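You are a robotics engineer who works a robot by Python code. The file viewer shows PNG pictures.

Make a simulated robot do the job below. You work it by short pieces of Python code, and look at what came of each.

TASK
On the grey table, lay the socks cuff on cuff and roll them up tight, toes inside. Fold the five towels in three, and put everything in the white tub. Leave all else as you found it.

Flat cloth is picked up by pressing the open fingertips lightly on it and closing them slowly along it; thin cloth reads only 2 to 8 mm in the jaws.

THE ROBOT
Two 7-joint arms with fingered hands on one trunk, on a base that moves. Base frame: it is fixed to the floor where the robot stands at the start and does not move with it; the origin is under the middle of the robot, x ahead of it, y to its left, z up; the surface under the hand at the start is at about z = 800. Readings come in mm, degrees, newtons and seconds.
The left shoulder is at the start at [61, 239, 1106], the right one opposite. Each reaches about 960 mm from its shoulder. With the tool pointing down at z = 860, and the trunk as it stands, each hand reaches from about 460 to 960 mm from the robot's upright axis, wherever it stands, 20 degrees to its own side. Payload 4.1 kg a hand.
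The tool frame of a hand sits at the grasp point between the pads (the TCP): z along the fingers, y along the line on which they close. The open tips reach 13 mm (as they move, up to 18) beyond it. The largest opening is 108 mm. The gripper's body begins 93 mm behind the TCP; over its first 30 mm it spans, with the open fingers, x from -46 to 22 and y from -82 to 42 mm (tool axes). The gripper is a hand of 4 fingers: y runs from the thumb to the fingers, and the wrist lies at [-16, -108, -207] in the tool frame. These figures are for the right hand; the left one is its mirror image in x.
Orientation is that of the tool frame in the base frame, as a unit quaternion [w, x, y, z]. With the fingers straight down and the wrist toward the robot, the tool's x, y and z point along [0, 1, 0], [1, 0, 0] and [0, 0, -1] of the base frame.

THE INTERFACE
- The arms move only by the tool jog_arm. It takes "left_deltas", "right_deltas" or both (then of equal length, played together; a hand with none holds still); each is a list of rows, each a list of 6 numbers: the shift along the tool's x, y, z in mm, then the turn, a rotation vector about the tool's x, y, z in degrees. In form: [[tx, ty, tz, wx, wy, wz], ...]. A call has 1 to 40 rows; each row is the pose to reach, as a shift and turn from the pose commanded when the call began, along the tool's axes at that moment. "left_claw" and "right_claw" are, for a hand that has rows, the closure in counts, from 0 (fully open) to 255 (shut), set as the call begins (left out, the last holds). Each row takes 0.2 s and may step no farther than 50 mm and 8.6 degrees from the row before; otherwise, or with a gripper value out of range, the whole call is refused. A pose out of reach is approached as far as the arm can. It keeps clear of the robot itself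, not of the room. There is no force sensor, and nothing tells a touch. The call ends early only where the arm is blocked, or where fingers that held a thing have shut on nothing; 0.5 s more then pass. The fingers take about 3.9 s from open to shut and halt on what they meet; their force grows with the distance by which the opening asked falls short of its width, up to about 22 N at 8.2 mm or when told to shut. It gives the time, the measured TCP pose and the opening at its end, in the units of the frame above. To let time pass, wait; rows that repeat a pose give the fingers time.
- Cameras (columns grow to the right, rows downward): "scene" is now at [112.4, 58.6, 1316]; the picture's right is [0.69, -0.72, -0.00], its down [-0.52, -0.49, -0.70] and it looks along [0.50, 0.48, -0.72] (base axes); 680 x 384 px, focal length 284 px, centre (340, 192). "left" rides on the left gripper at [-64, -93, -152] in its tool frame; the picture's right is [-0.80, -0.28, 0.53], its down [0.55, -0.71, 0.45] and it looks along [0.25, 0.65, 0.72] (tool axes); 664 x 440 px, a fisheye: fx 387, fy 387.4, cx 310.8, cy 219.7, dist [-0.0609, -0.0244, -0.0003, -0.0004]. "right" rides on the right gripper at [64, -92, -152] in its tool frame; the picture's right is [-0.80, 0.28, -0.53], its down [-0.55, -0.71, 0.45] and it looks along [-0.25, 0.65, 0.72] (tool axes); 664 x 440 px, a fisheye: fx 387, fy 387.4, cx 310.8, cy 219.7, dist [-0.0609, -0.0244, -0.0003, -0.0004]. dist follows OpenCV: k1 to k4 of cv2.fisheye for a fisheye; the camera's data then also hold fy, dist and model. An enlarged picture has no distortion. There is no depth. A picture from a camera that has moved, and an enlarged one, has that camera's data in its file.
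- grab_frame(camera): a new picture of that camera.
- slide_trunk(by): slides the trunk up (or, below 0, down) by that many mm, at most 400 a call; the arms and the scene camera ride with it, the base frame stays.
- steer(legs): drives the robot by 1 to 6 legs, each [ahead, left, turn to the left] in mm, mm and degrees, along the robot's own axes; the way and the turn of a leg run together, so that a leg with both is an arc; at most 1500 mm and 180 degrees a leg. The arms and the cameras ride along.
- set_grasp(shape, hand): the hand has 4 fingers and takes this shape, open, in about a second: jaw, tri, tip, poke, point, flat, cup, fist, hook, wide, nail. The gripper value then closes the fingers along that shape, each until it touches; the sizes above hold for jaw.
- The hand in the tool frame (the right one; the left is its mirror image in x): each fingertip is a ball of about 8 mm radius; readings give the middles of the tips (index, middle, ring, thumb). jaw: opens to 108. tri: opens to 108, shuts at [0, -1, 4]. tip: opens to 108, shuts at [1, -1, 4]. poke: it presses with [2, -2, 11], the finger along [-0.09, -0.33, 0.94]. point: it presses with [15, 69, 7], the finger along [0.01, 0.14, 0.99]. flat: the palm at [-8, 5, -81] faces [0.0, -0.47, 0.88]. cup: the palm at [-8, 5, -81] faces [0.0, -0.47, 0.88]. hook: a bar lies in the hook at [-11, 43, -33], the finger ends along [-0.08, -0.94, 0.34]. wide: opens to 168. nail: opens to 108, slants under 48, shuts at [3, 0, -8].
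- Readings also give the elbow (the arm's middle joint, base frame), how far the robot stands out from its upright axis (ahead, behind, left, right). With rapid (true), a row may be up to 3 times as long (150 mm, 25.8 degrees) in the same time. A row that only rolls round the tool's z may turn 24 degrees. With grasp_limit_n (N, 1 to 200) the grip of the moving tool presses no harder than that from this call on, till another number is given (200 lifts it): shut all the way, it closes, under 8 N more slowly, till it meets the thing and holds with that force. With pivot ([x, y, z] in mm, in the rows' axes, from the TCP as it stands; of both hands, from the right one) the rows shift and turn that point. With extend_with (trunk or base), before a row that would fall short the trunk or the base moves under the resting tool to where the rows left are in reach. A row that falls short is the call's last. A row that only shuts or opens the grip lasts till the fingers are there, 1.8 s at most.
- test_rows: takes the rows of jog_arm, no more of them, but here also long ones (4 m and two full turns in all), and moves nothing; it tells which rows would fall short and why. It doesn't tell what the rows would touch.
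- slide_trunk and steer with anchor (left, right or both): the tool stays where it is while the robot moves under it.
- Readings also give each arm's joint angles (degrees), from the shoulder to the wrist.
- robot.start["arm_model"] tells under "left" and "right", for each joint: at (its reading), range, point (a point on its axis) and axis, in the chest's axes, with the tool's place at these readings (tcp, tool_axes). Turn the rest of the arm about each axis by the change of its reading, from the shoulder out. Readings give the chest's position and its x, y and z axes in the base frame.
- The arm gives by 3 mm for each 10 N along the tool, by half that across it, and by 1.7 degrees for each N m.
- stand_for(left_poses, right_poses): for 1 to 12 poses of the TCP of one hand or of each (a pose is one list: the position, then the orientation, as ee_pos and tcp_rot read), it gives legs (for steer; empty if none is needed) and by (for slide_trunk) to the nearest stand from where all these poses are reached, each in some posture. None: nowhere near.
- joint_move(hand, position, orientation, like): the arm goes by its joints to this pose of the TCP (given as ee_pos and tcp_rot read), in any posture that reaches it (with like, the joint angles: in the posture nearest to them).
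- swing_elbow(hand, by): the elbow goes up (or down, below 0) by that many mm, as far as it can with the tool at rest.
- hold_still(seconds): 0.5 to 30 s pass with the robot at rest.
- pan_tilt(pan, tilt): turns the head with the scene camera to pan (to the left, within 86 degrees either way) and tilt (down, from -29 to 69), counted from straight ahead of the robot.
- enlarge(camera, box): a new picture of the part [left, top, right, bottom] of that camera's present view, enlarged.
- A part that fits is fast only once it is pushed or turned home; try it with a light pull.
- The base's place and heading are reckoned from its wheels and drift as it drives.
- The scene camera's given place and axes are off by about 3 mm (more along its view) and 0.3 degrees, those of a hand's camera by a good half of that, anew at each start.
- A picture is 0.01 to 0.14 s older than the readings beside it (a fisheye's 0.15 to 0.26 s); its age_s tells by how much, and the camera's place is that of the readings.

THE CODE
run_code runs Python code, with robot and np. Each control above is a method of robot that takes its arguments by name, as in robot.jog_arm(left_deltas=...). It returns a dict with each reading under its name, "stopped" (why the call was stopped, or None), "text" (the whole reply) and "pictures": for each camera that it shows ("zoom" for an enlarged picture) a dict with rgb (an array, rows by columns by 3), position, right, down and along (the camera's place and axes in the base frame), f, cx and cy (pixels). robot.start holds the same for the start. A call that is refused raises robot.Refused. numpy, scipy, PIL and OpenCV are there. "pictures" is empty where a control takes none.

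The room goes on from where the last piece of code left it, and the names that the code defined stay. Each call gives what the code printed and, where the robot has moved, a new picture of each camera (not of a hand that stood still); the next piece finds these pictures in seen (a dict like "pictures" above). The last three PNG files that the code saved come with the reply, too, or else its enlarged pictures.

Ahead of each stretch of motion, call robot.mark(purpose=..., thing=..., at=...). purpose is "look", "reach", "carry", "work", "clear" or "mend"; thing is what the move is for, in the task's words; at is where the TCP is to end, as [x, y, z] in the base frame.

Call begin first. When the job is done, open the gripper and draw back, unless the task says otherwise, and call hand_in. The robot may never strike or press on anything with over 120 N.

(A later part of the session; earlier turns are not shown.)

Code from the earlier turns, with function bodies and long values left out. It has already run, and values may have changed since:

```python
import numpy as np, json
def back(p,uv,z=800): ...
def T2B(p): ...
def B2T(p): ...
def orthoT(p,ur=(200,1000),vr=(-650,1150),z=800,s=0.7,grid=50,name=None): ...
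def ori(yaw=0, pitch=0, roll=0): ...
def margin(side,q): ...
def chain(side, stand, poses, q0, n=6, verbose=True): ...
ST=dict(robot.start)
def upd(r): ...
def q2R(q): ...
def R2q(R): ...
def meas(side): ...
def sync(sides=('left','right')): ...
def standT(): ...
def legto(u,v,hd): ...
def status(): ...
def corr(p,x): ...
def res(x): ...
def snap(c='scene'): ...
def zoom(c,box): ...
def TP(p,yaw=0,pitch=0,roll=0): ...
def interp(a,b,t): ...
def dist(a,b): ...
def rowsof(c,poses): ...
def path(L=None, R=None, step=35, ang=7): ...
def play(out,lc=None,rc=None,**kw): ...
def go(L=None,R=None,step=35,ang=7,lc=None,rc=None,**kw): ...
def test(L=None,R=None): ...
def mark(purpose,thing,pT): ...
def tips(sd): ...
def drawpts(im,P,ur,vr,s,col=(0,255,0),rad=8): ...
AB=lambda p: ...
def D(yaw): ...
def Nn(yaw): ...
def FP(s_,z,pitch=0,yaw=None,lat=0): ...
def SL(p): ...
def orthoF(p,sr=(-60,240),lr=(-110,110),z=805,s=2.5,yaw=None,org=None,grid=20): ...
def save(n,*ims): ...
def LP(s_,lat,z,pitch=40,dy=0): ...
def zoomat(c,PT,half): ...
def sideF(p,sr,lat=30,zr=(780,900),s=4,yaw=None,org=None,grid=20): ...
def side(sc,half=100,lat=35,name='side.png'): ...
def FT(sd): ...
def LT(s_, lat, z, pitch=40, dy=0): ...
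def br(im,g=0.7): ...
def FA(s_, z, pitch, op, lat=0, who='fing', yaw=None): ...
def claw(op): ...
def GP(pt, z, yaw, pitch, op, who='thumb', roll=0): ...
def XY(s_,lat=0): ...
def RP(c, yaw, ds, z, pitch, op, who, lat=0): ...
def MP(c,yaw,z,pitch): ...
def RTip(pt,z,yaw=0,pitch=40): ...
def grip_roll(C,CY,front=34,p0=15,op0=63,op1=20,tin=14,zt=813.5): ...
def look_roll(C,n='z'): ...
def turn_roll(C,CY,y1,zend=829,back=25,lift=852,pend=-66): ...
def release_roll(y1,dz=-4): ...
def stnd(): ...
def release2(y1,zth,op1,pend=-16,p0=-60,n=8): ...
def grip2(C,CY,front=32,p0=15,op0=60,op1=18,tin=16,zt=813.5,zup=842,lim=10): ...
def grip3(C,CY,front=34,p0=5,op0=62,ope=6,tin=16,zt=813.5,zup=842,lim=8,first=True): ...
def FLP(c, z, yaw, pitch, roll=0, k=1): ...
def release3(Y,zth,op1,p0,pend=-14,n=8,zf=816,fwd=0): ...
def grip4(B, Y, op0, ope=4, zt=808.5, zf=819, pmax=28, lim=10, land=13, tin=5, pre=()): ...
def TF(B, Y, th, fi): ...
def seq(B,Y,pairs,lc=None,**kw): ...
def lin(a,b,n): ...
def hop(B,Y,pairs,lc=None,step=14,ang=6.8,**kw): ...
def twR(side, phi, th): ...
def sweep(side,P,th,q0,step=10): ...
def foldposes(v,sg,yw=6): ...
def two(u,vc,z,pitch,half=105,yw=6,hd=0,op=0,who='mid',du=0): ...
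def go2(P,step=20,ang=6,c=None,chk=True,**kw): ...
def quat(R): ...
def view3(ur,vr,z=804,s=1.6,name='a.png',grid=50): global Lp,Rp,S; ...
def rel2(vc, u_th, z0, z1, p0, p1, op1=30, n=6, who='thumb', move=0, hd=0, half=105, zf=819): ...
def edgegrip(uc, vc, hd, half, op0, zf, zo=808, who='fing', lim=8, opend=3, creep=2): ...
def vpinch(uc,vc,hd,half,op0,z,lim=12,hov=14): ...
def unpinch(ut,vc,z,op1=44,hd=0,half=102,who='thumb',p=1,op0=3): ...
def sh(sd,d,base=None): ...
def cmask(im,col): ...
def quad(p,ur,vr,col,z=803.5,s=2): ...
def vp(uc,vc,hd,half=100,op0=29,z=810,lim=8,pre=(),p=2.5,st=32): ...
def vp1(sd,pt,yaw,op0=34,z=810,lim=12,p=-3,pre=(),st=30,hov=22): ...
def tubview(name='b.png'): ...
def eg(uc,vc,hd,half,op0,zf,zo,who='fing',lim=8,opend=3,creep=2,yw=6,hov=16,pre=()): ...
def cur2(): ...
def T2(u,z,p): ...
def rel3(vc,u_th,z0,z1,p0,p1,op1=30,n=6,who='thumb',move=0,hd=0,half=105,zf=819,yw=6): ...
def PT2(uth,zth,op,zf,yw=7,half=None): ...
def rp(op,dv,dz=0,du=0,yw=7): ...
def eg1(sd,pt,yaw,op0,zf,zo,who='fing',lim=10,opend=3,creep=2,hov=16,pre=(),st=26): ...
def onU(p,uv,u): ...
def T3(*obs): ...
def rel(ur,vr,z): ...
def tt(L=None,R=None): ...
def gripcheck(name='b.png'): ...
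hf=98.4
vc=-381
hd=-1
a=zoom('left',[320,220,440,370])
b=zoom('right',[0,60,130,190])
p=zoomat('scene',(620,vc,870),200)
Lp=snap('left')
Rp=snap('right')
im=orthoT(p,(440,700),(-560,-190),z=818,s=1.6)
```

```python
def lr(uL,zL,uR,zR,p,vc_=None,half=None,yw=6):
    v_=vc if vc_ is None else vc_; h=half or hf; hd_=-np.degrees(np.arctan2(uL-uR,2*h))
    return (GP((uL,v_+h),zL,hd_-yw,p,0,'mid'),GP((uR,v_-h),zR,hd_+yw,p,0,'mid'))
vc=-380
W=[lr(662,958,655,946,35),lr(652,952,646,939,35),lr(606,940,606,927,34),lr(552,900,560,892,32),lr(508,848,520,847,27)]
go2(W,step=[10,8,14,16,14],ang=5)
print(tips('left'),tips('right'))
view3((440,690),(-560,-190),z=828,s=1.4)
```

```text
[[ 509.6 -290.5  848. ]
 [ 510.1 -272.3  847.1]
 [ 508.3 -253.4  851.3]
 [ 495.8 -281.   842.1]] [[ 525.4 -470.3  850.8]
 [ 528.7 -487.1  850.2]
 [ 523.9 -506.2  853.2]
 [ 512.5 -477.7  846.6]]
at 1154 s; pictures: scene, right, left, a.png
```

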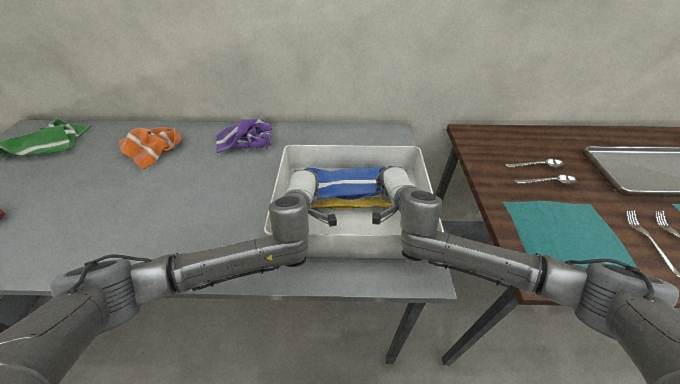

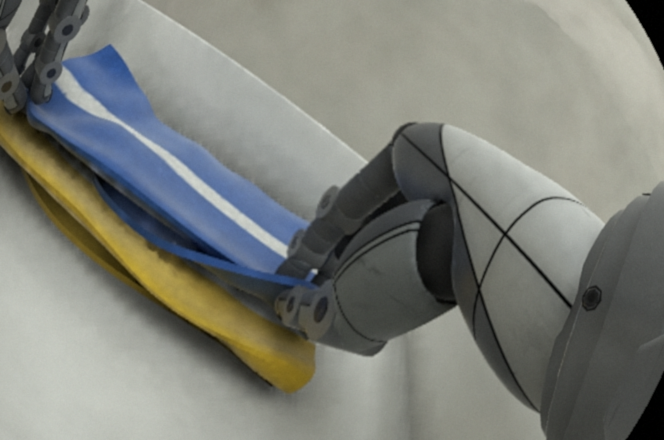

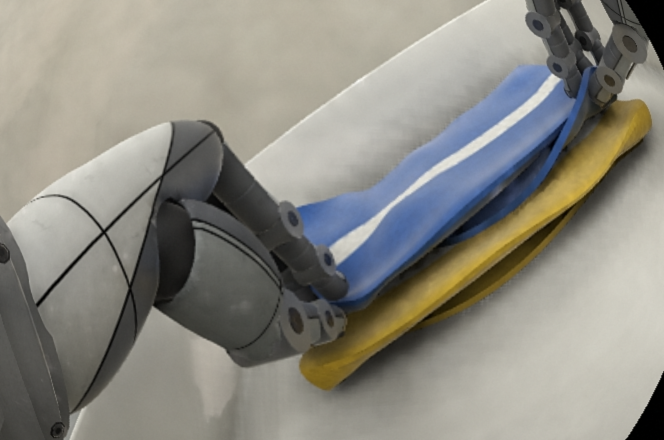

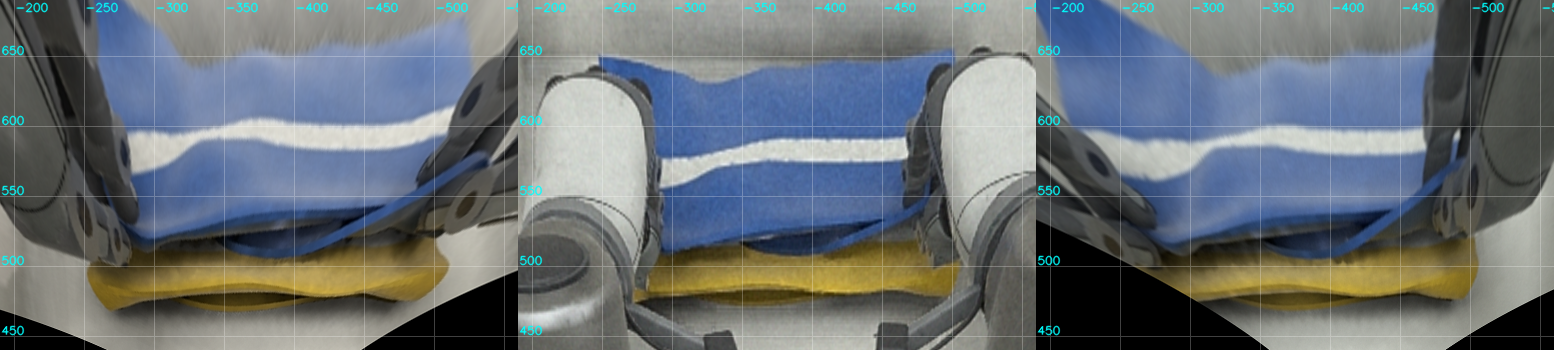

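```python
a=zoom('left',[260,170,500,390]); b=zoom('right',[0,30,220,260]); save('a.png',br(a['rgb'],0.55),br(b['rgb'],0.55))
save('b.png',br(zoom('scene',[295,155,400,215])['rgb'],0.6))
```

```text
at 1154 s; pictures: a.png, b.png
```

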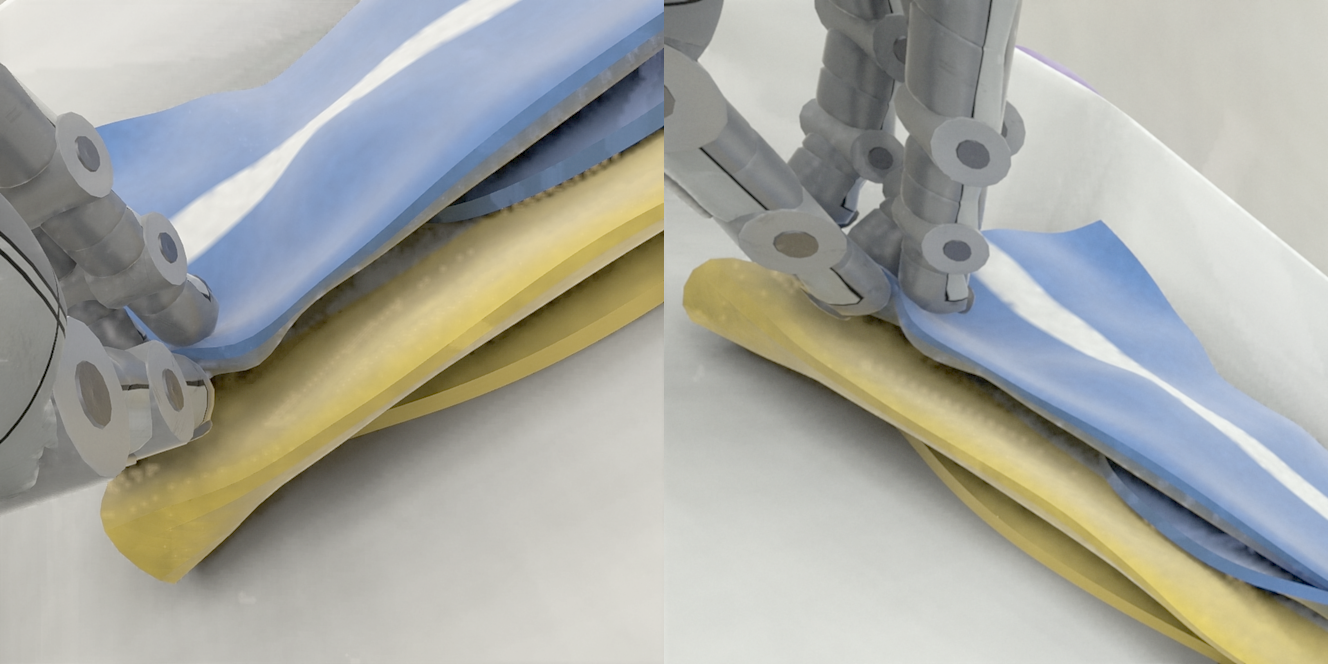

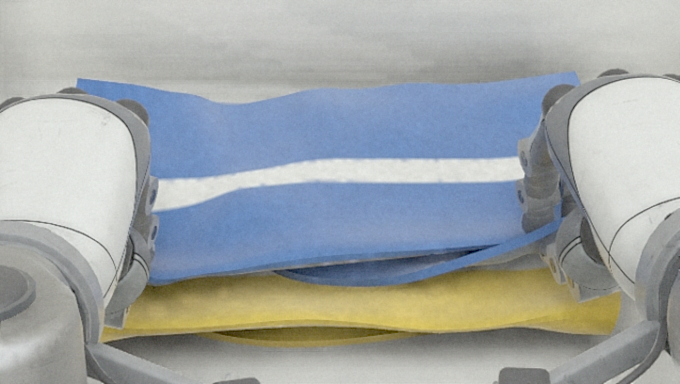

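```python
mark('mend','blue towel',(540,-283,910))
Lw=[GP((512,-281.6),865,-2.5,27,0,'mid'),GP((545,-290),912,-4,25,0,'mid')]
Rw=[GP((522,-478.4),852,9,27,0,'mid'),GP((534,-478.4),870,6,25,0,'mid')]
go2(list(zip(Lw,Rw)),step=[10,14])
a=zoom('left',[260,150,560,420]); b=zoom('right',[0,30,260,290]); save('b.png',br(a['rgb'],0.5),br(b['rgb'],0.5))
view3((440,690),(-560,-190),z=822,s=1.4)
```

```text
at 1157 s; pictures: scene, right, left, b.png, a.png
```

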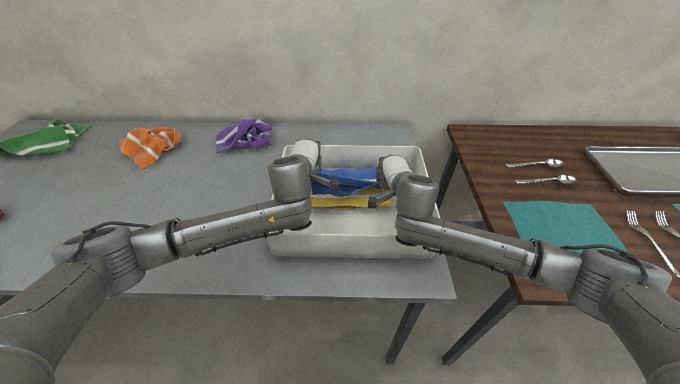

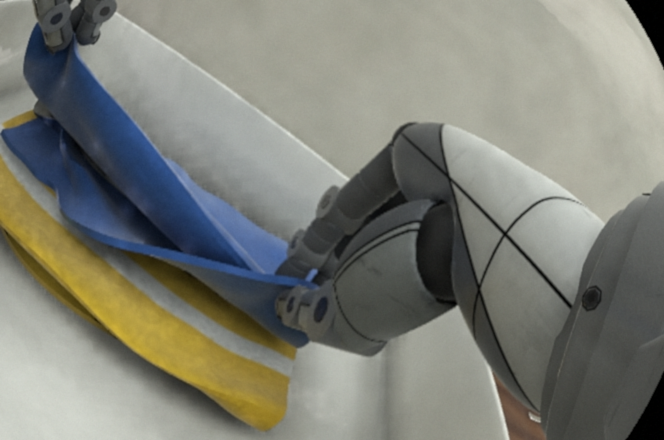

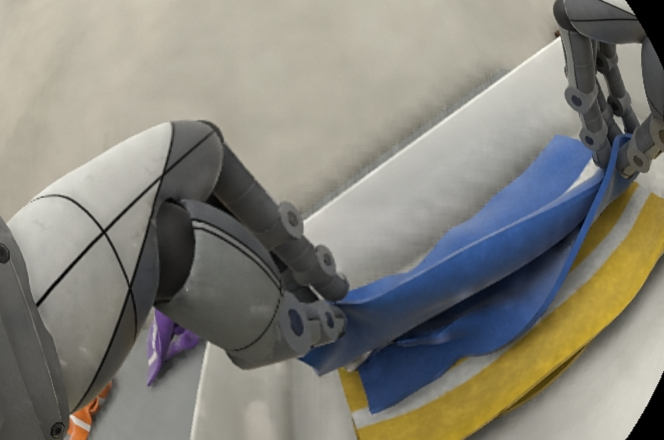

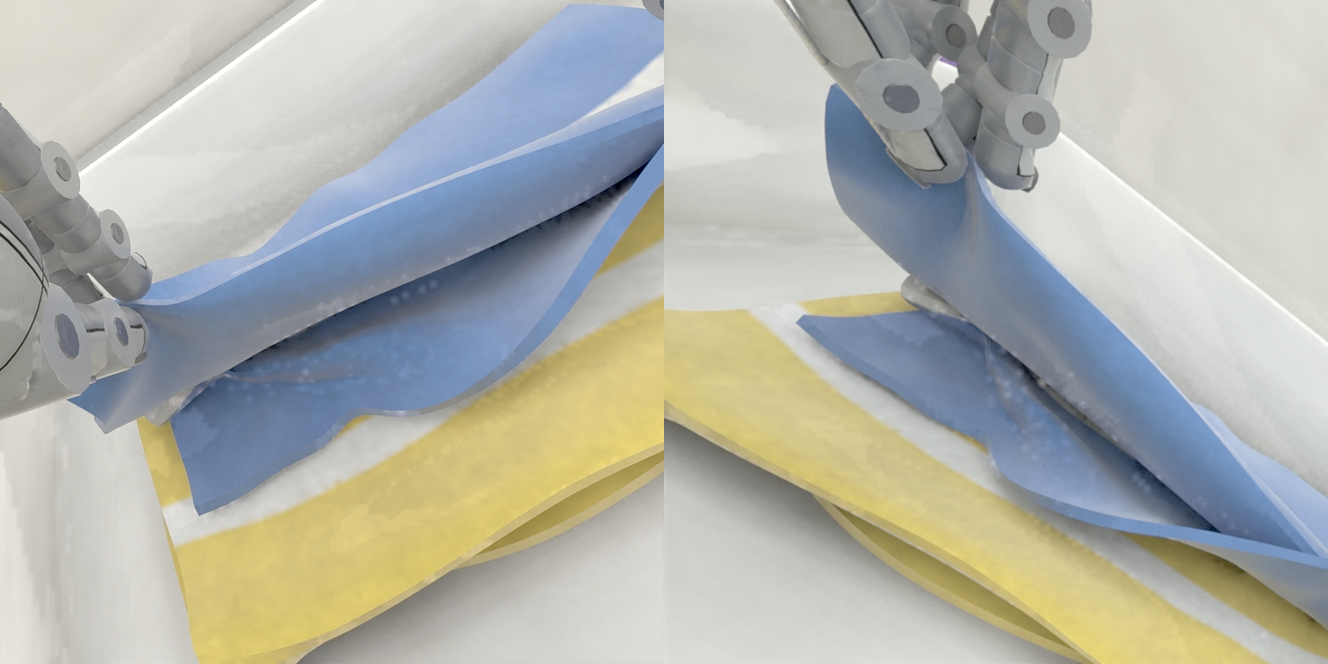

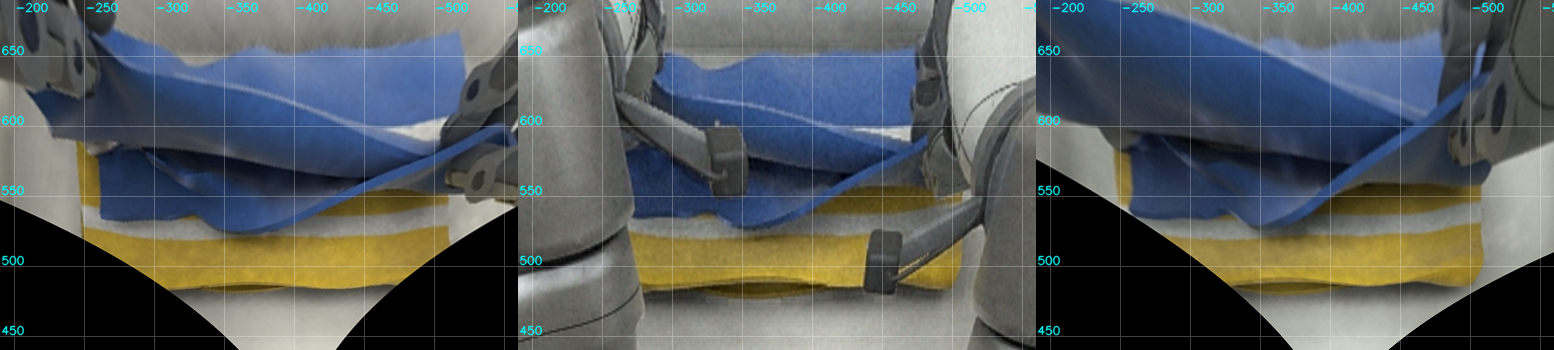

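```python
mark('mend','blue towel',(510,-283,850))
go2([lr(520,875,524,855,26),lr(508,850,519,848,25)],step=[14,12])
rows=[lr(508-1.0*i,850+0.8*i,519-1.0*i,848+0.8*i,25-2*i) for i in range(1,7)]+[lr(500,868,511,866,10),lr(490,900,497,900,6)]
play({'left':[r[0] for r in rows],'right':[r[1] for r in rows]},lc=claw(32),rc=claw(32))
view3((440,690),(-560,-190),z=828,s=1.4)
Lp=snap('left'); Rp=snap('right'); save('b.png',br(Lp['rgb']),br(Rp['rgb']))
```

```text
at 1161 s; pictures: scene, right, left, a.png, b.png
```

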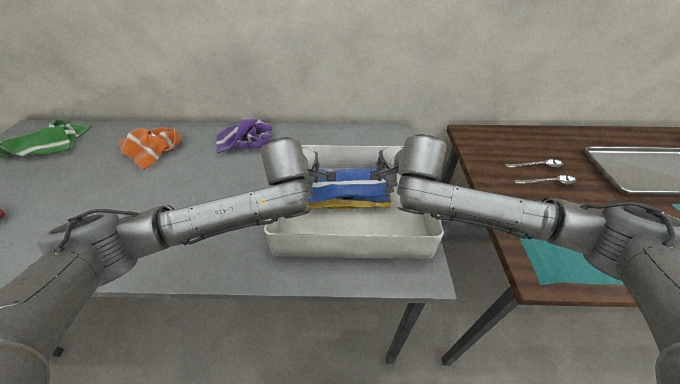

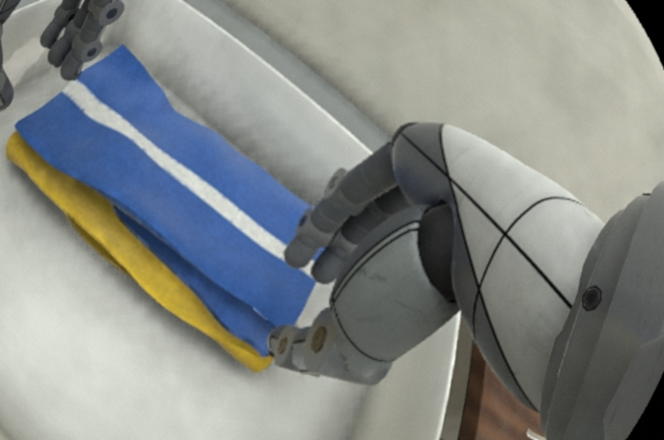

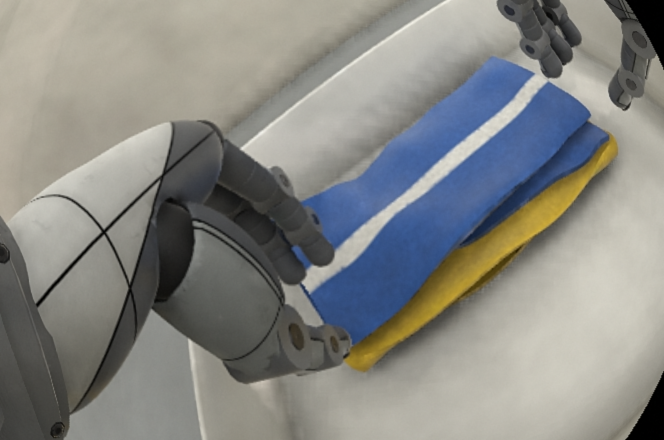

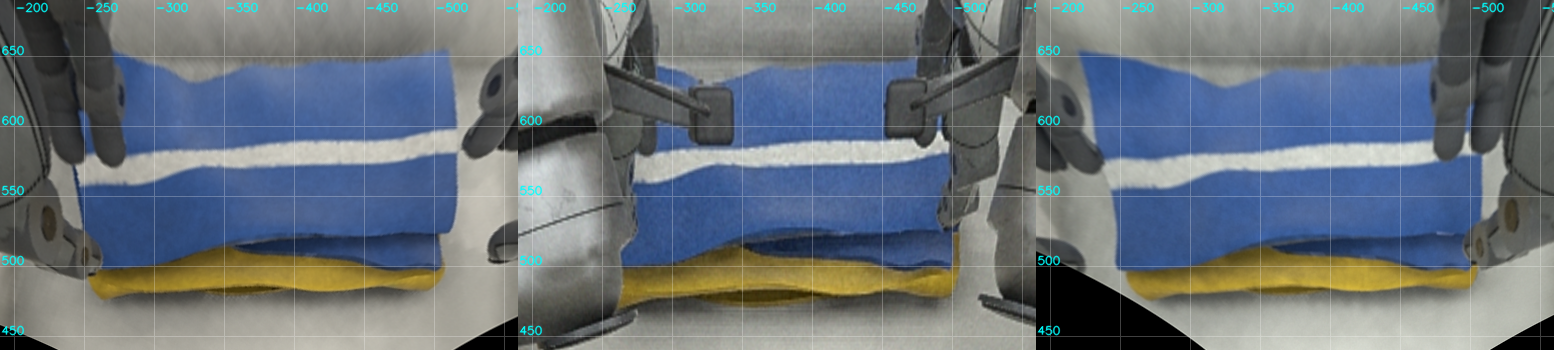

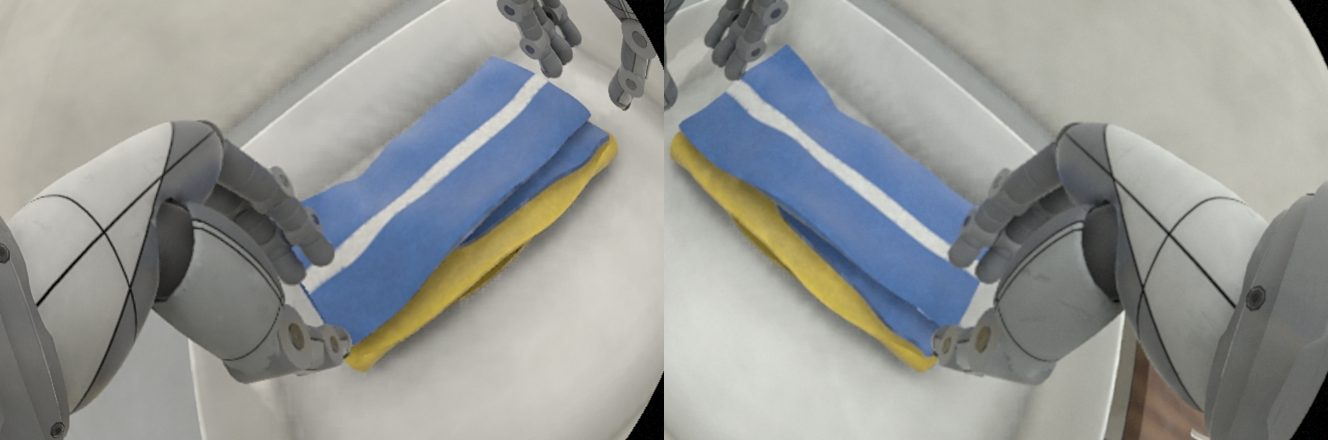

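```python
def eg2(spec,op0=28,who='fing',lim=10,opend=3,creep=2,hov=14,st=22):
    sg=1 if who=='fing' else -1
    def pose(s,op,dz=0,f=0):
        pt,yaw,zf,zo0,zo1=s; zo=zo0+(zo1-zo0)*min(1,1.6*f)
        p=sg*np.degrees(np.arcsin(min(0.38,(zf-zo)/(op+16))))+2
        return GP(np.array(pt,float)-sg*creep*f*D(yaw),zf+dz,yaw,p,op,who)
    if not go2([tuple(pose(s,op0,hov) for s in spec),tuple(pose(s,op0) for s in spec)],step=[st,5],c=claw(op0)): return False
    print('down',ST['left_opening'],ST['right_opening'],tips('left')[[0,1,3]],tips('right')[[0,1,3]])
    n=int(np.ceil((op0-opend)/5.6)); rows=[[pose(s,max(opend,op0-5.6*(i+0.5)),0,(i+1)/n) for s in spec] for i in range(n)]; rows+=[rows[-1]]*2
    ok=play({'left':[r[0] for r in rows],'right':[r[1] for r in rows]},lc=255,rc=255,grasp_limit_n=lim)
    print('shut',tips('left')[[0,1,3]],tips('right')[[0,1,3]]); return ok
mark('mend','blue towel',(520,-288,832))
eg2([((531,-288),-4,832.5,829.5,826.5),((556,-474),6,836,829.5,828.5)],op0=31)
gripcheck()
```

```text
down 28.9 31.0 [[ 529.7 -297.9  835.3]
 [ 531.2 -278.1  834.9]
 [ 483.9 -283.5  829.8]] [[ 553.5 -466.6  838.4]
 [ 555.6 -485.   838.5]
 [ 508.4 -480.4  830.4]]
shut [[ 523.  -298.2  832.8]
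 [ 524.8 -278.3  835.1]
 [ 505.1 -288.7  829.7]] [[ 543.1 -466.1  837.8]
 [ 547.4 -483.1  838.2]
 [ 524.7 -477.5  829.8]]
left thumb-index 20.5 thumb-middle 22.9
right thumb-index 23.1 thumb-middle 24.8
at 1165 s; pictures: scene, right, left, b.png
```

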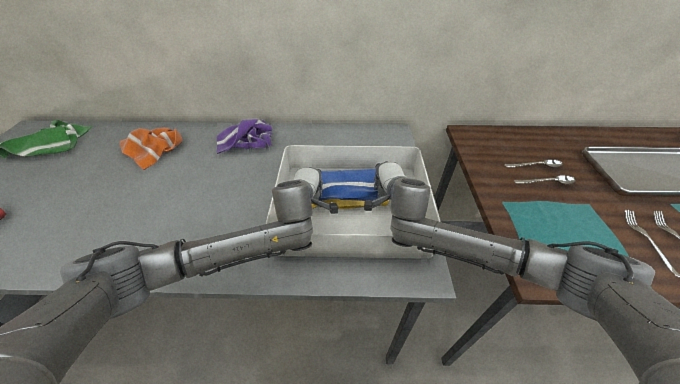

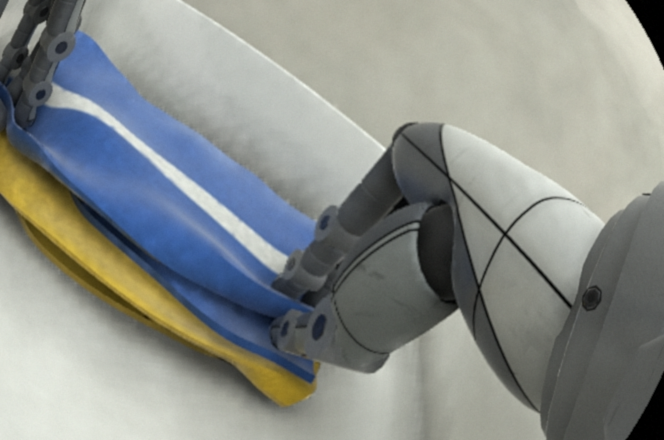

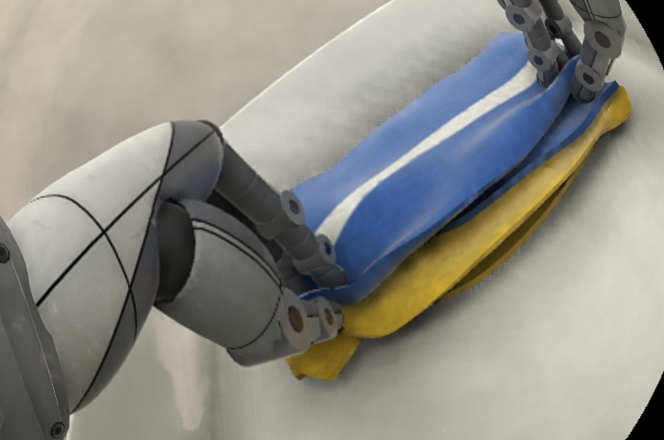

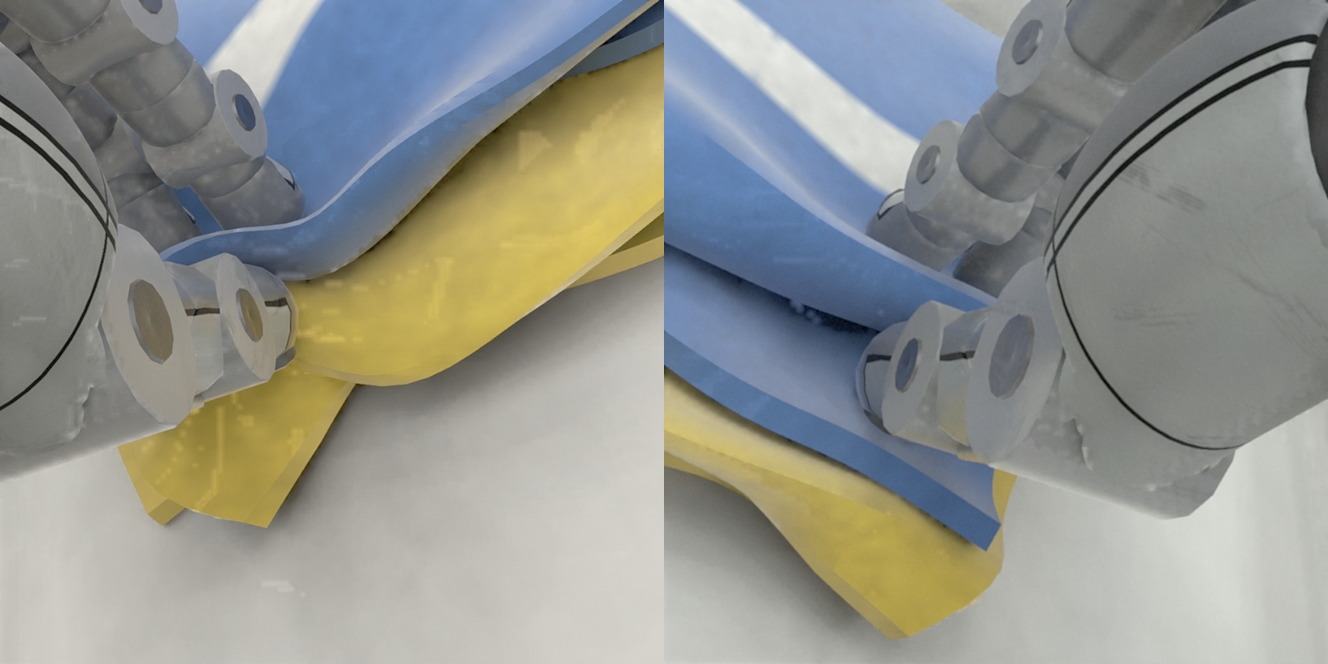

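```python
go(L=[sh('left',(0,0,8)),sh('left',(8,0,42))],R=[sh('right',(0,0,8)),sh('right',(6,0,40))],step=[4,12])
gripcheck()
```

```text
left thumb-index 19.5 thumb-middle 21.2
right thumb-index 22.9 thumb-middle 24.1
at 1169 s; pictures: scene, right, left, b.png
```

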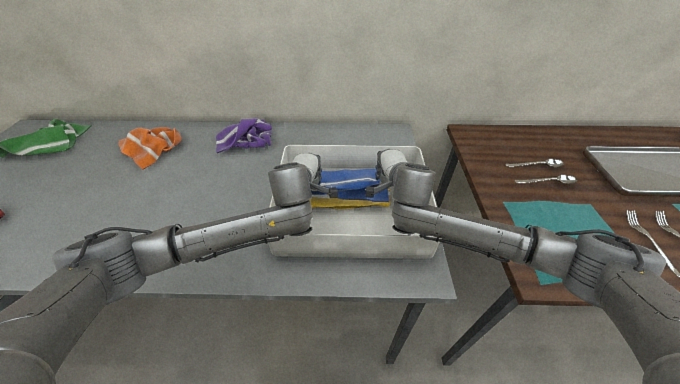

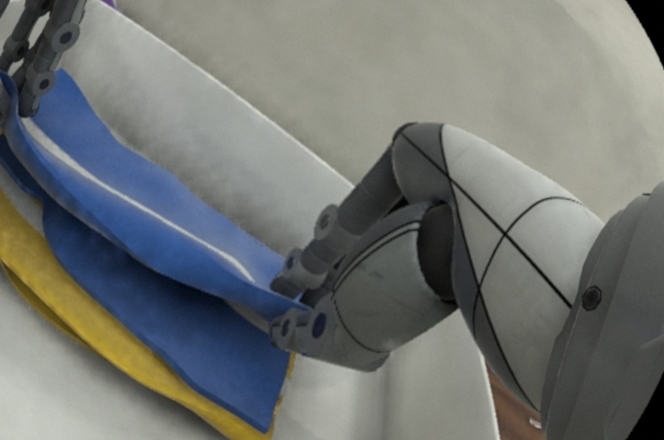

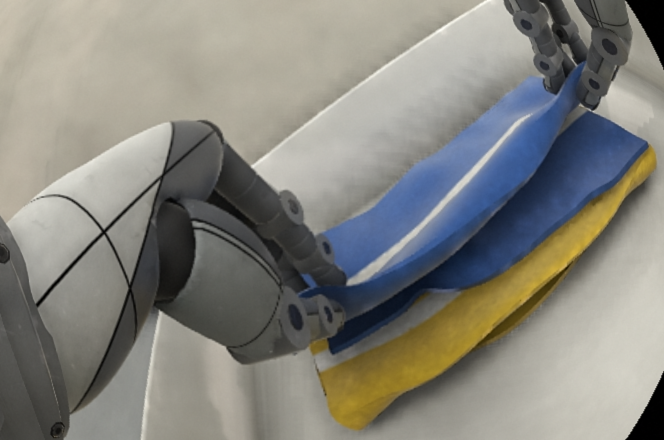

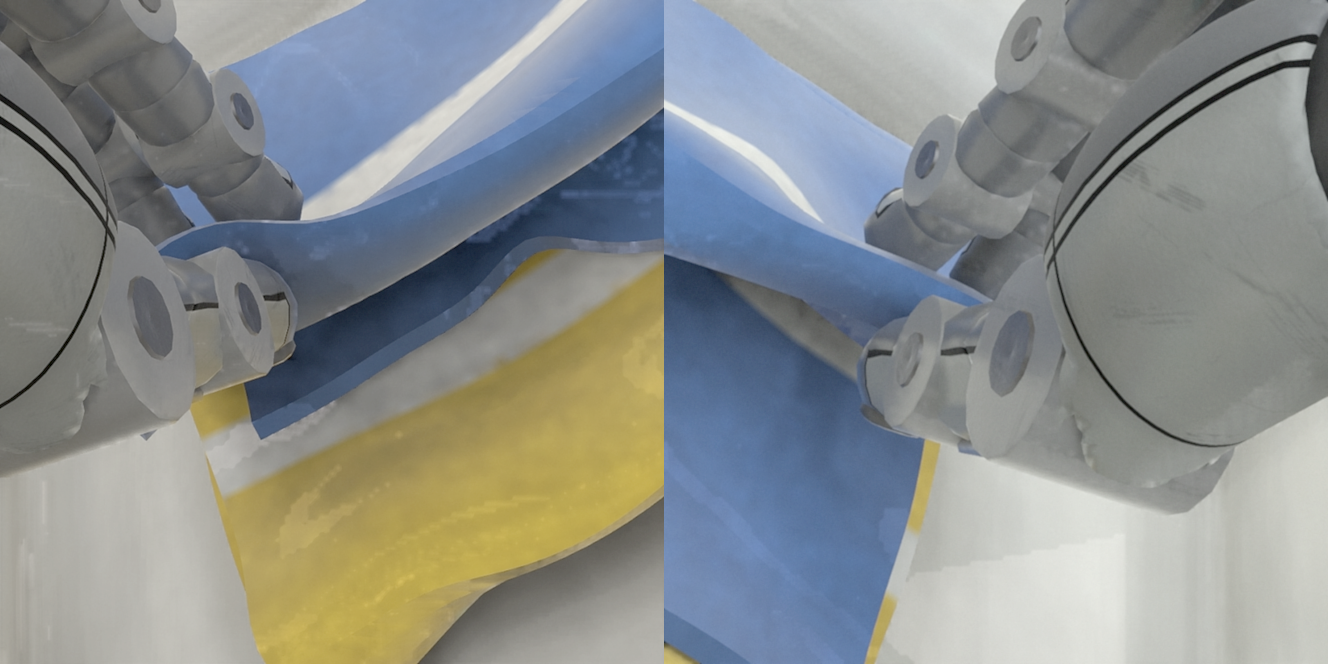

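```python
c,h_,hd_=cur2(); print(c,h_,hd_)
mark('mend','blue towel',(520,-285,1125))
hf=h_; vc=-379
W=[two(585,vc,935,15,half=hf,hd=4),two(590,vc,1010,5,half=hf,hd=1),two(540,vc,1100,0,half=hf,hd=-1),two(510,vc,1128,-4,half=hf,hd=-1)]
go2(W,step=[18,22,22,18],ang=5)
p=zoomat('scene',(520,vc,970),230); Lp=snap('left'); Rp=snap('right'); save('a.png',br(p['rgb'])); save('b.png',br(Lp['rgb']),br(Rp['rgb']))
```

```text
[ 538.2 -381.2  871.9] 94.79318552485068 7.053329921477354
at 1175 s; pictures: scene, right, left, a.png, b.png
```

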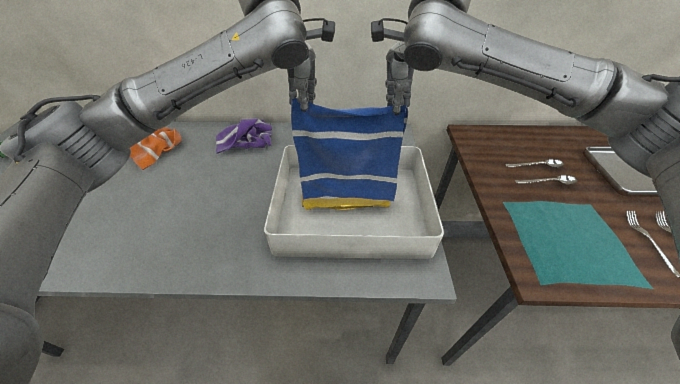

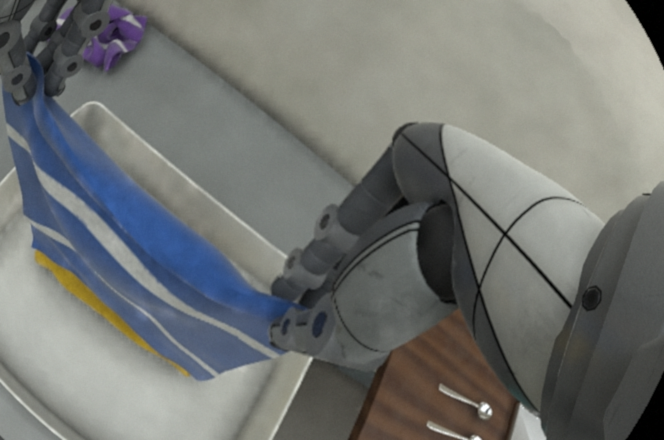

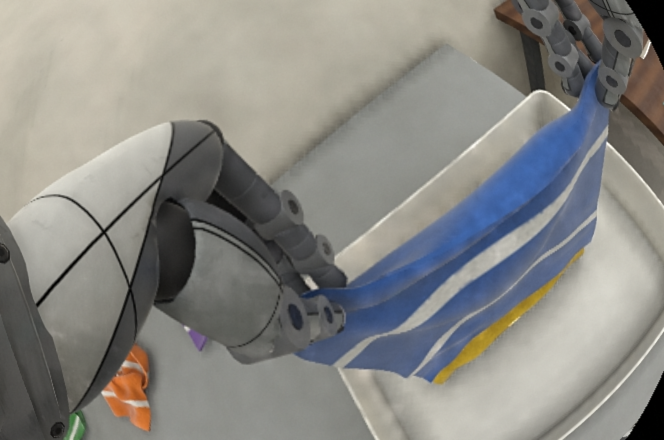

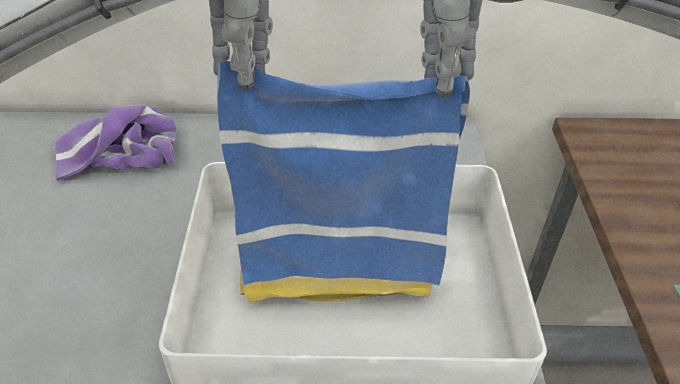

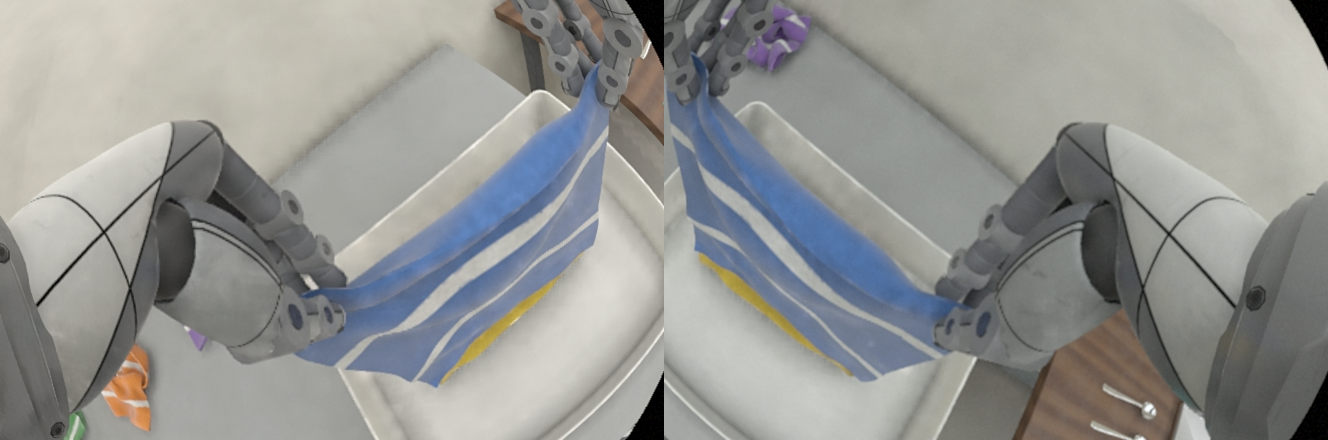

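```python
Lp=snap('left'); Rp=snap('right'); p=zoomat('scene',(520,vc,970),230)
a=zoom('left',[380,330,500,420]); b=zoom('right',[140,320,260,410]); save('a.png',br(a['rgb']),br(b['rgb']))
print('L',T3((p,(244,284)),(Lp,(438,387))),T3((p,(244,284)),(Rp,(31,250))))
print('R',T3((p,(441,285)),(Rp,(202,381))),T3((p,(441,285)),(Lp,(594,246))))
print('M',onU(p,(340,279),505),onU(p,(340,279),515))
```

```text
L (array([ 476.5, -258.7,  855.2]), array([2., 2.])) (array([ 483.2, -255.6,  847.9]), array([0.3, 0.3]))
R (array([ 492.8, -514. ,  835. ]), array([0.7, 0.7])) (array([ 479.7, -508.6,  849. ]), array([1.2, 1.2]))
M [ 505.  -380.3  833.4] [ 515.  -380.7  822.4]
at 1176 s; pictures: a.png
```

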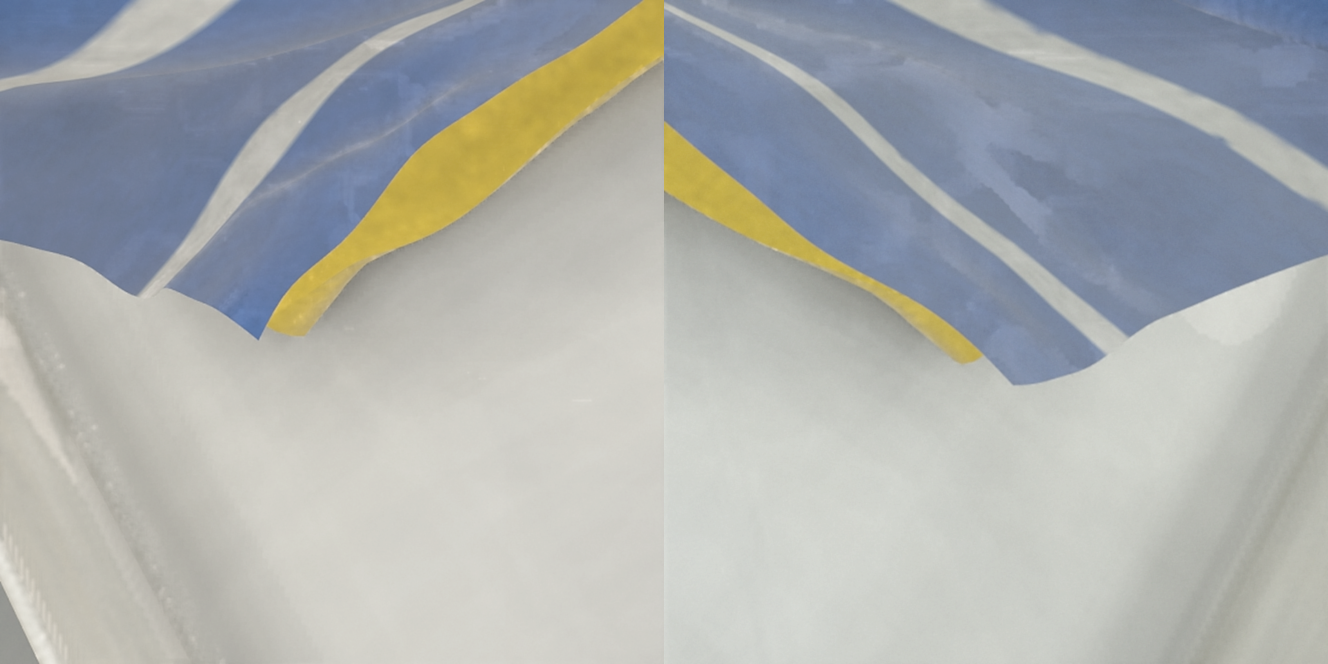

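```python
mark('work','blue towel',(515,-279,852))
vc=-374
W=[two(520,vc,1106,-6,half=hf,hd=-1),two(562,vc,1080,-6,half=hf,hd=-1),two(610,vc,1025,-2,half=hf,hd=-1),two(652,vc,966,8,half=hf,hd=-1)]
go2(W,step=[12,14,18,16],ang=5)
view3((440,690),(-560,-190),z=824,s=1.4)
```

```text
at 1181 s; pictures: scene, right, left, a.png
```

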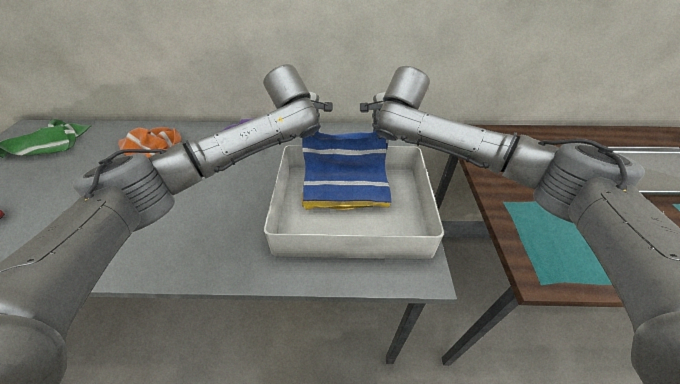

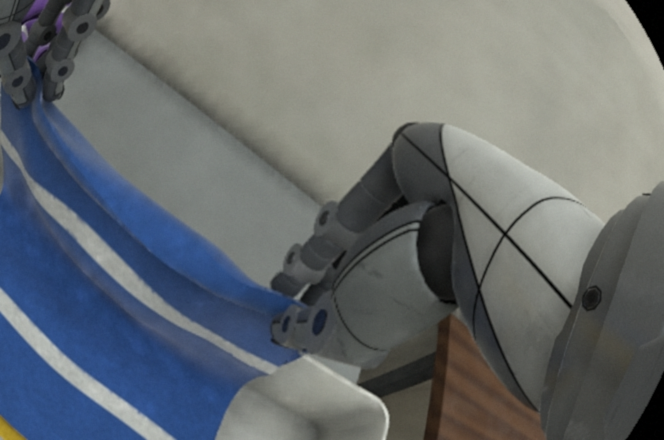

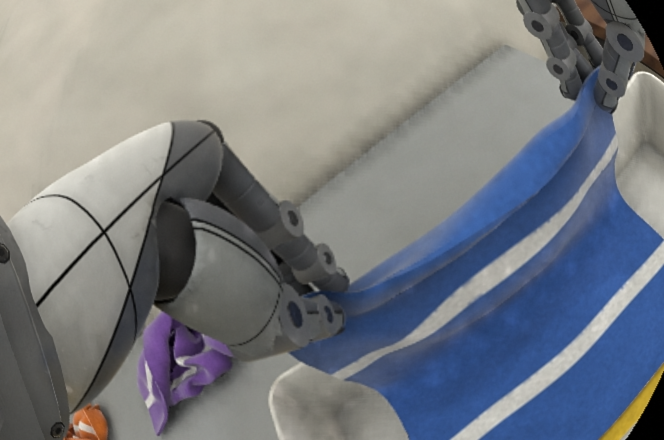

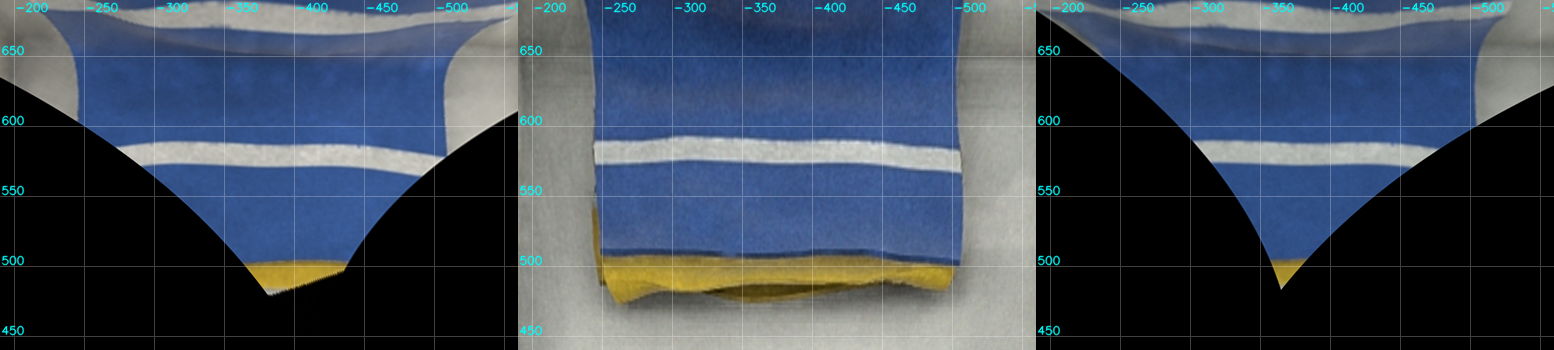

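```python
W=[two(650,vc,955,16,half=hf,hd=-1),two(602,vc,938,26,half=hf,hd=-1),two(556,vc,897,29,half=hf,hd=-1),two(524,vc,854,27,half=hf,hd=-1)]
go2(W,step=[10,14,16,14],ang=5)
print(tips('left'),tips('right'))
view3((440,690),(-560,-190),z=830,s=1.4)
```

```text
[[ 526.8 -289.8  856. ]
 [ 531.3 -272.   857.1]
 [ 527.6 -251.7  858.3]
 [ 513.7 -279.6  850.6]] [[ 524.1 -461.   855.5]
 [ 526.2 -479.6  855.1]
 [ 521.8 -496.   857.8]
 [ 506.4 -470.1  847.4]]
at 1184 s; pictures: scene, right, left, a.png
```

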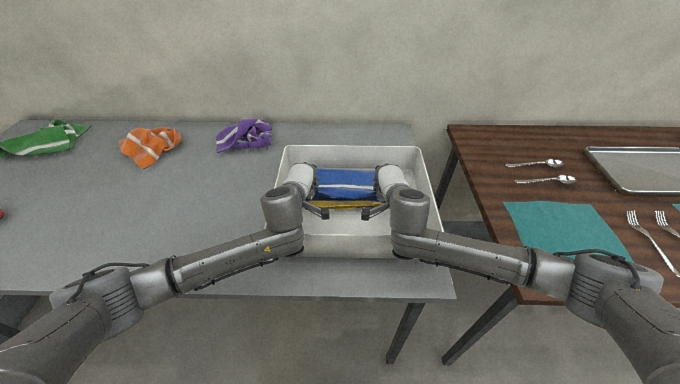

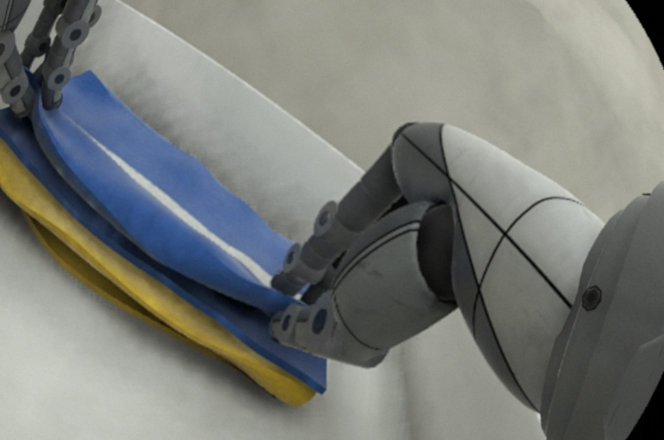

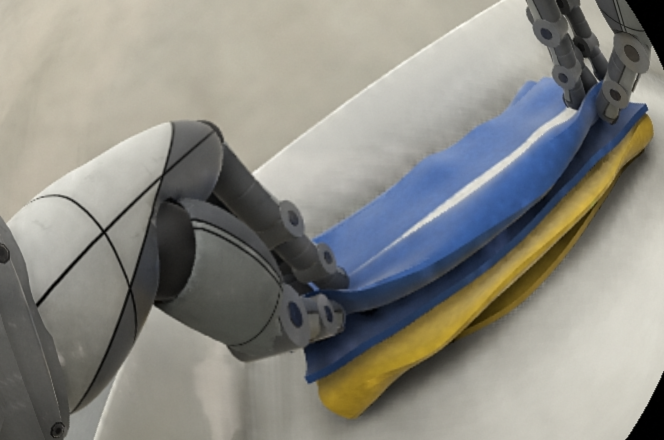

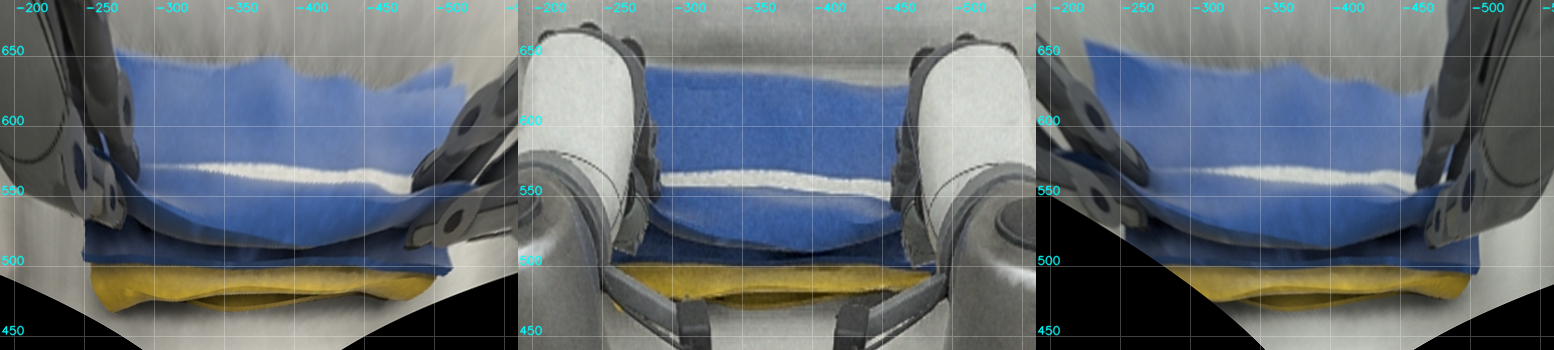

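```python
mark('clear','blue towel',(490,-279,930))
rel3(vc,530,857,838,27,0,op1=22,n=6,who='fing',move=-7,half=hf-1,zf=836,hd=-1)
print(tips('left'),tips('right'))
go2([two(505,vc,866,0,half=hf,hd=-1),two(485,vc,935,2,half=102)],step=[12,25])
view3((420,690),(-570,-190),z=829,s=1.4)
```

```text
[[ 522.4 -289.4  839.4]
 [ 523.8 -271.7  838.8]
 [ 528.2 -253.   843.1]
 [ 485.1 -274.8  840. ]] [[ 518.2 -459.9  839.4]
 [ 520.4 -478.6  839.6]
 [ 517.8 -495.6  843.2]
 [ 484.3 -471.8  840. ]]
at 1189 s; pictures: scene, right, left, a.png
```

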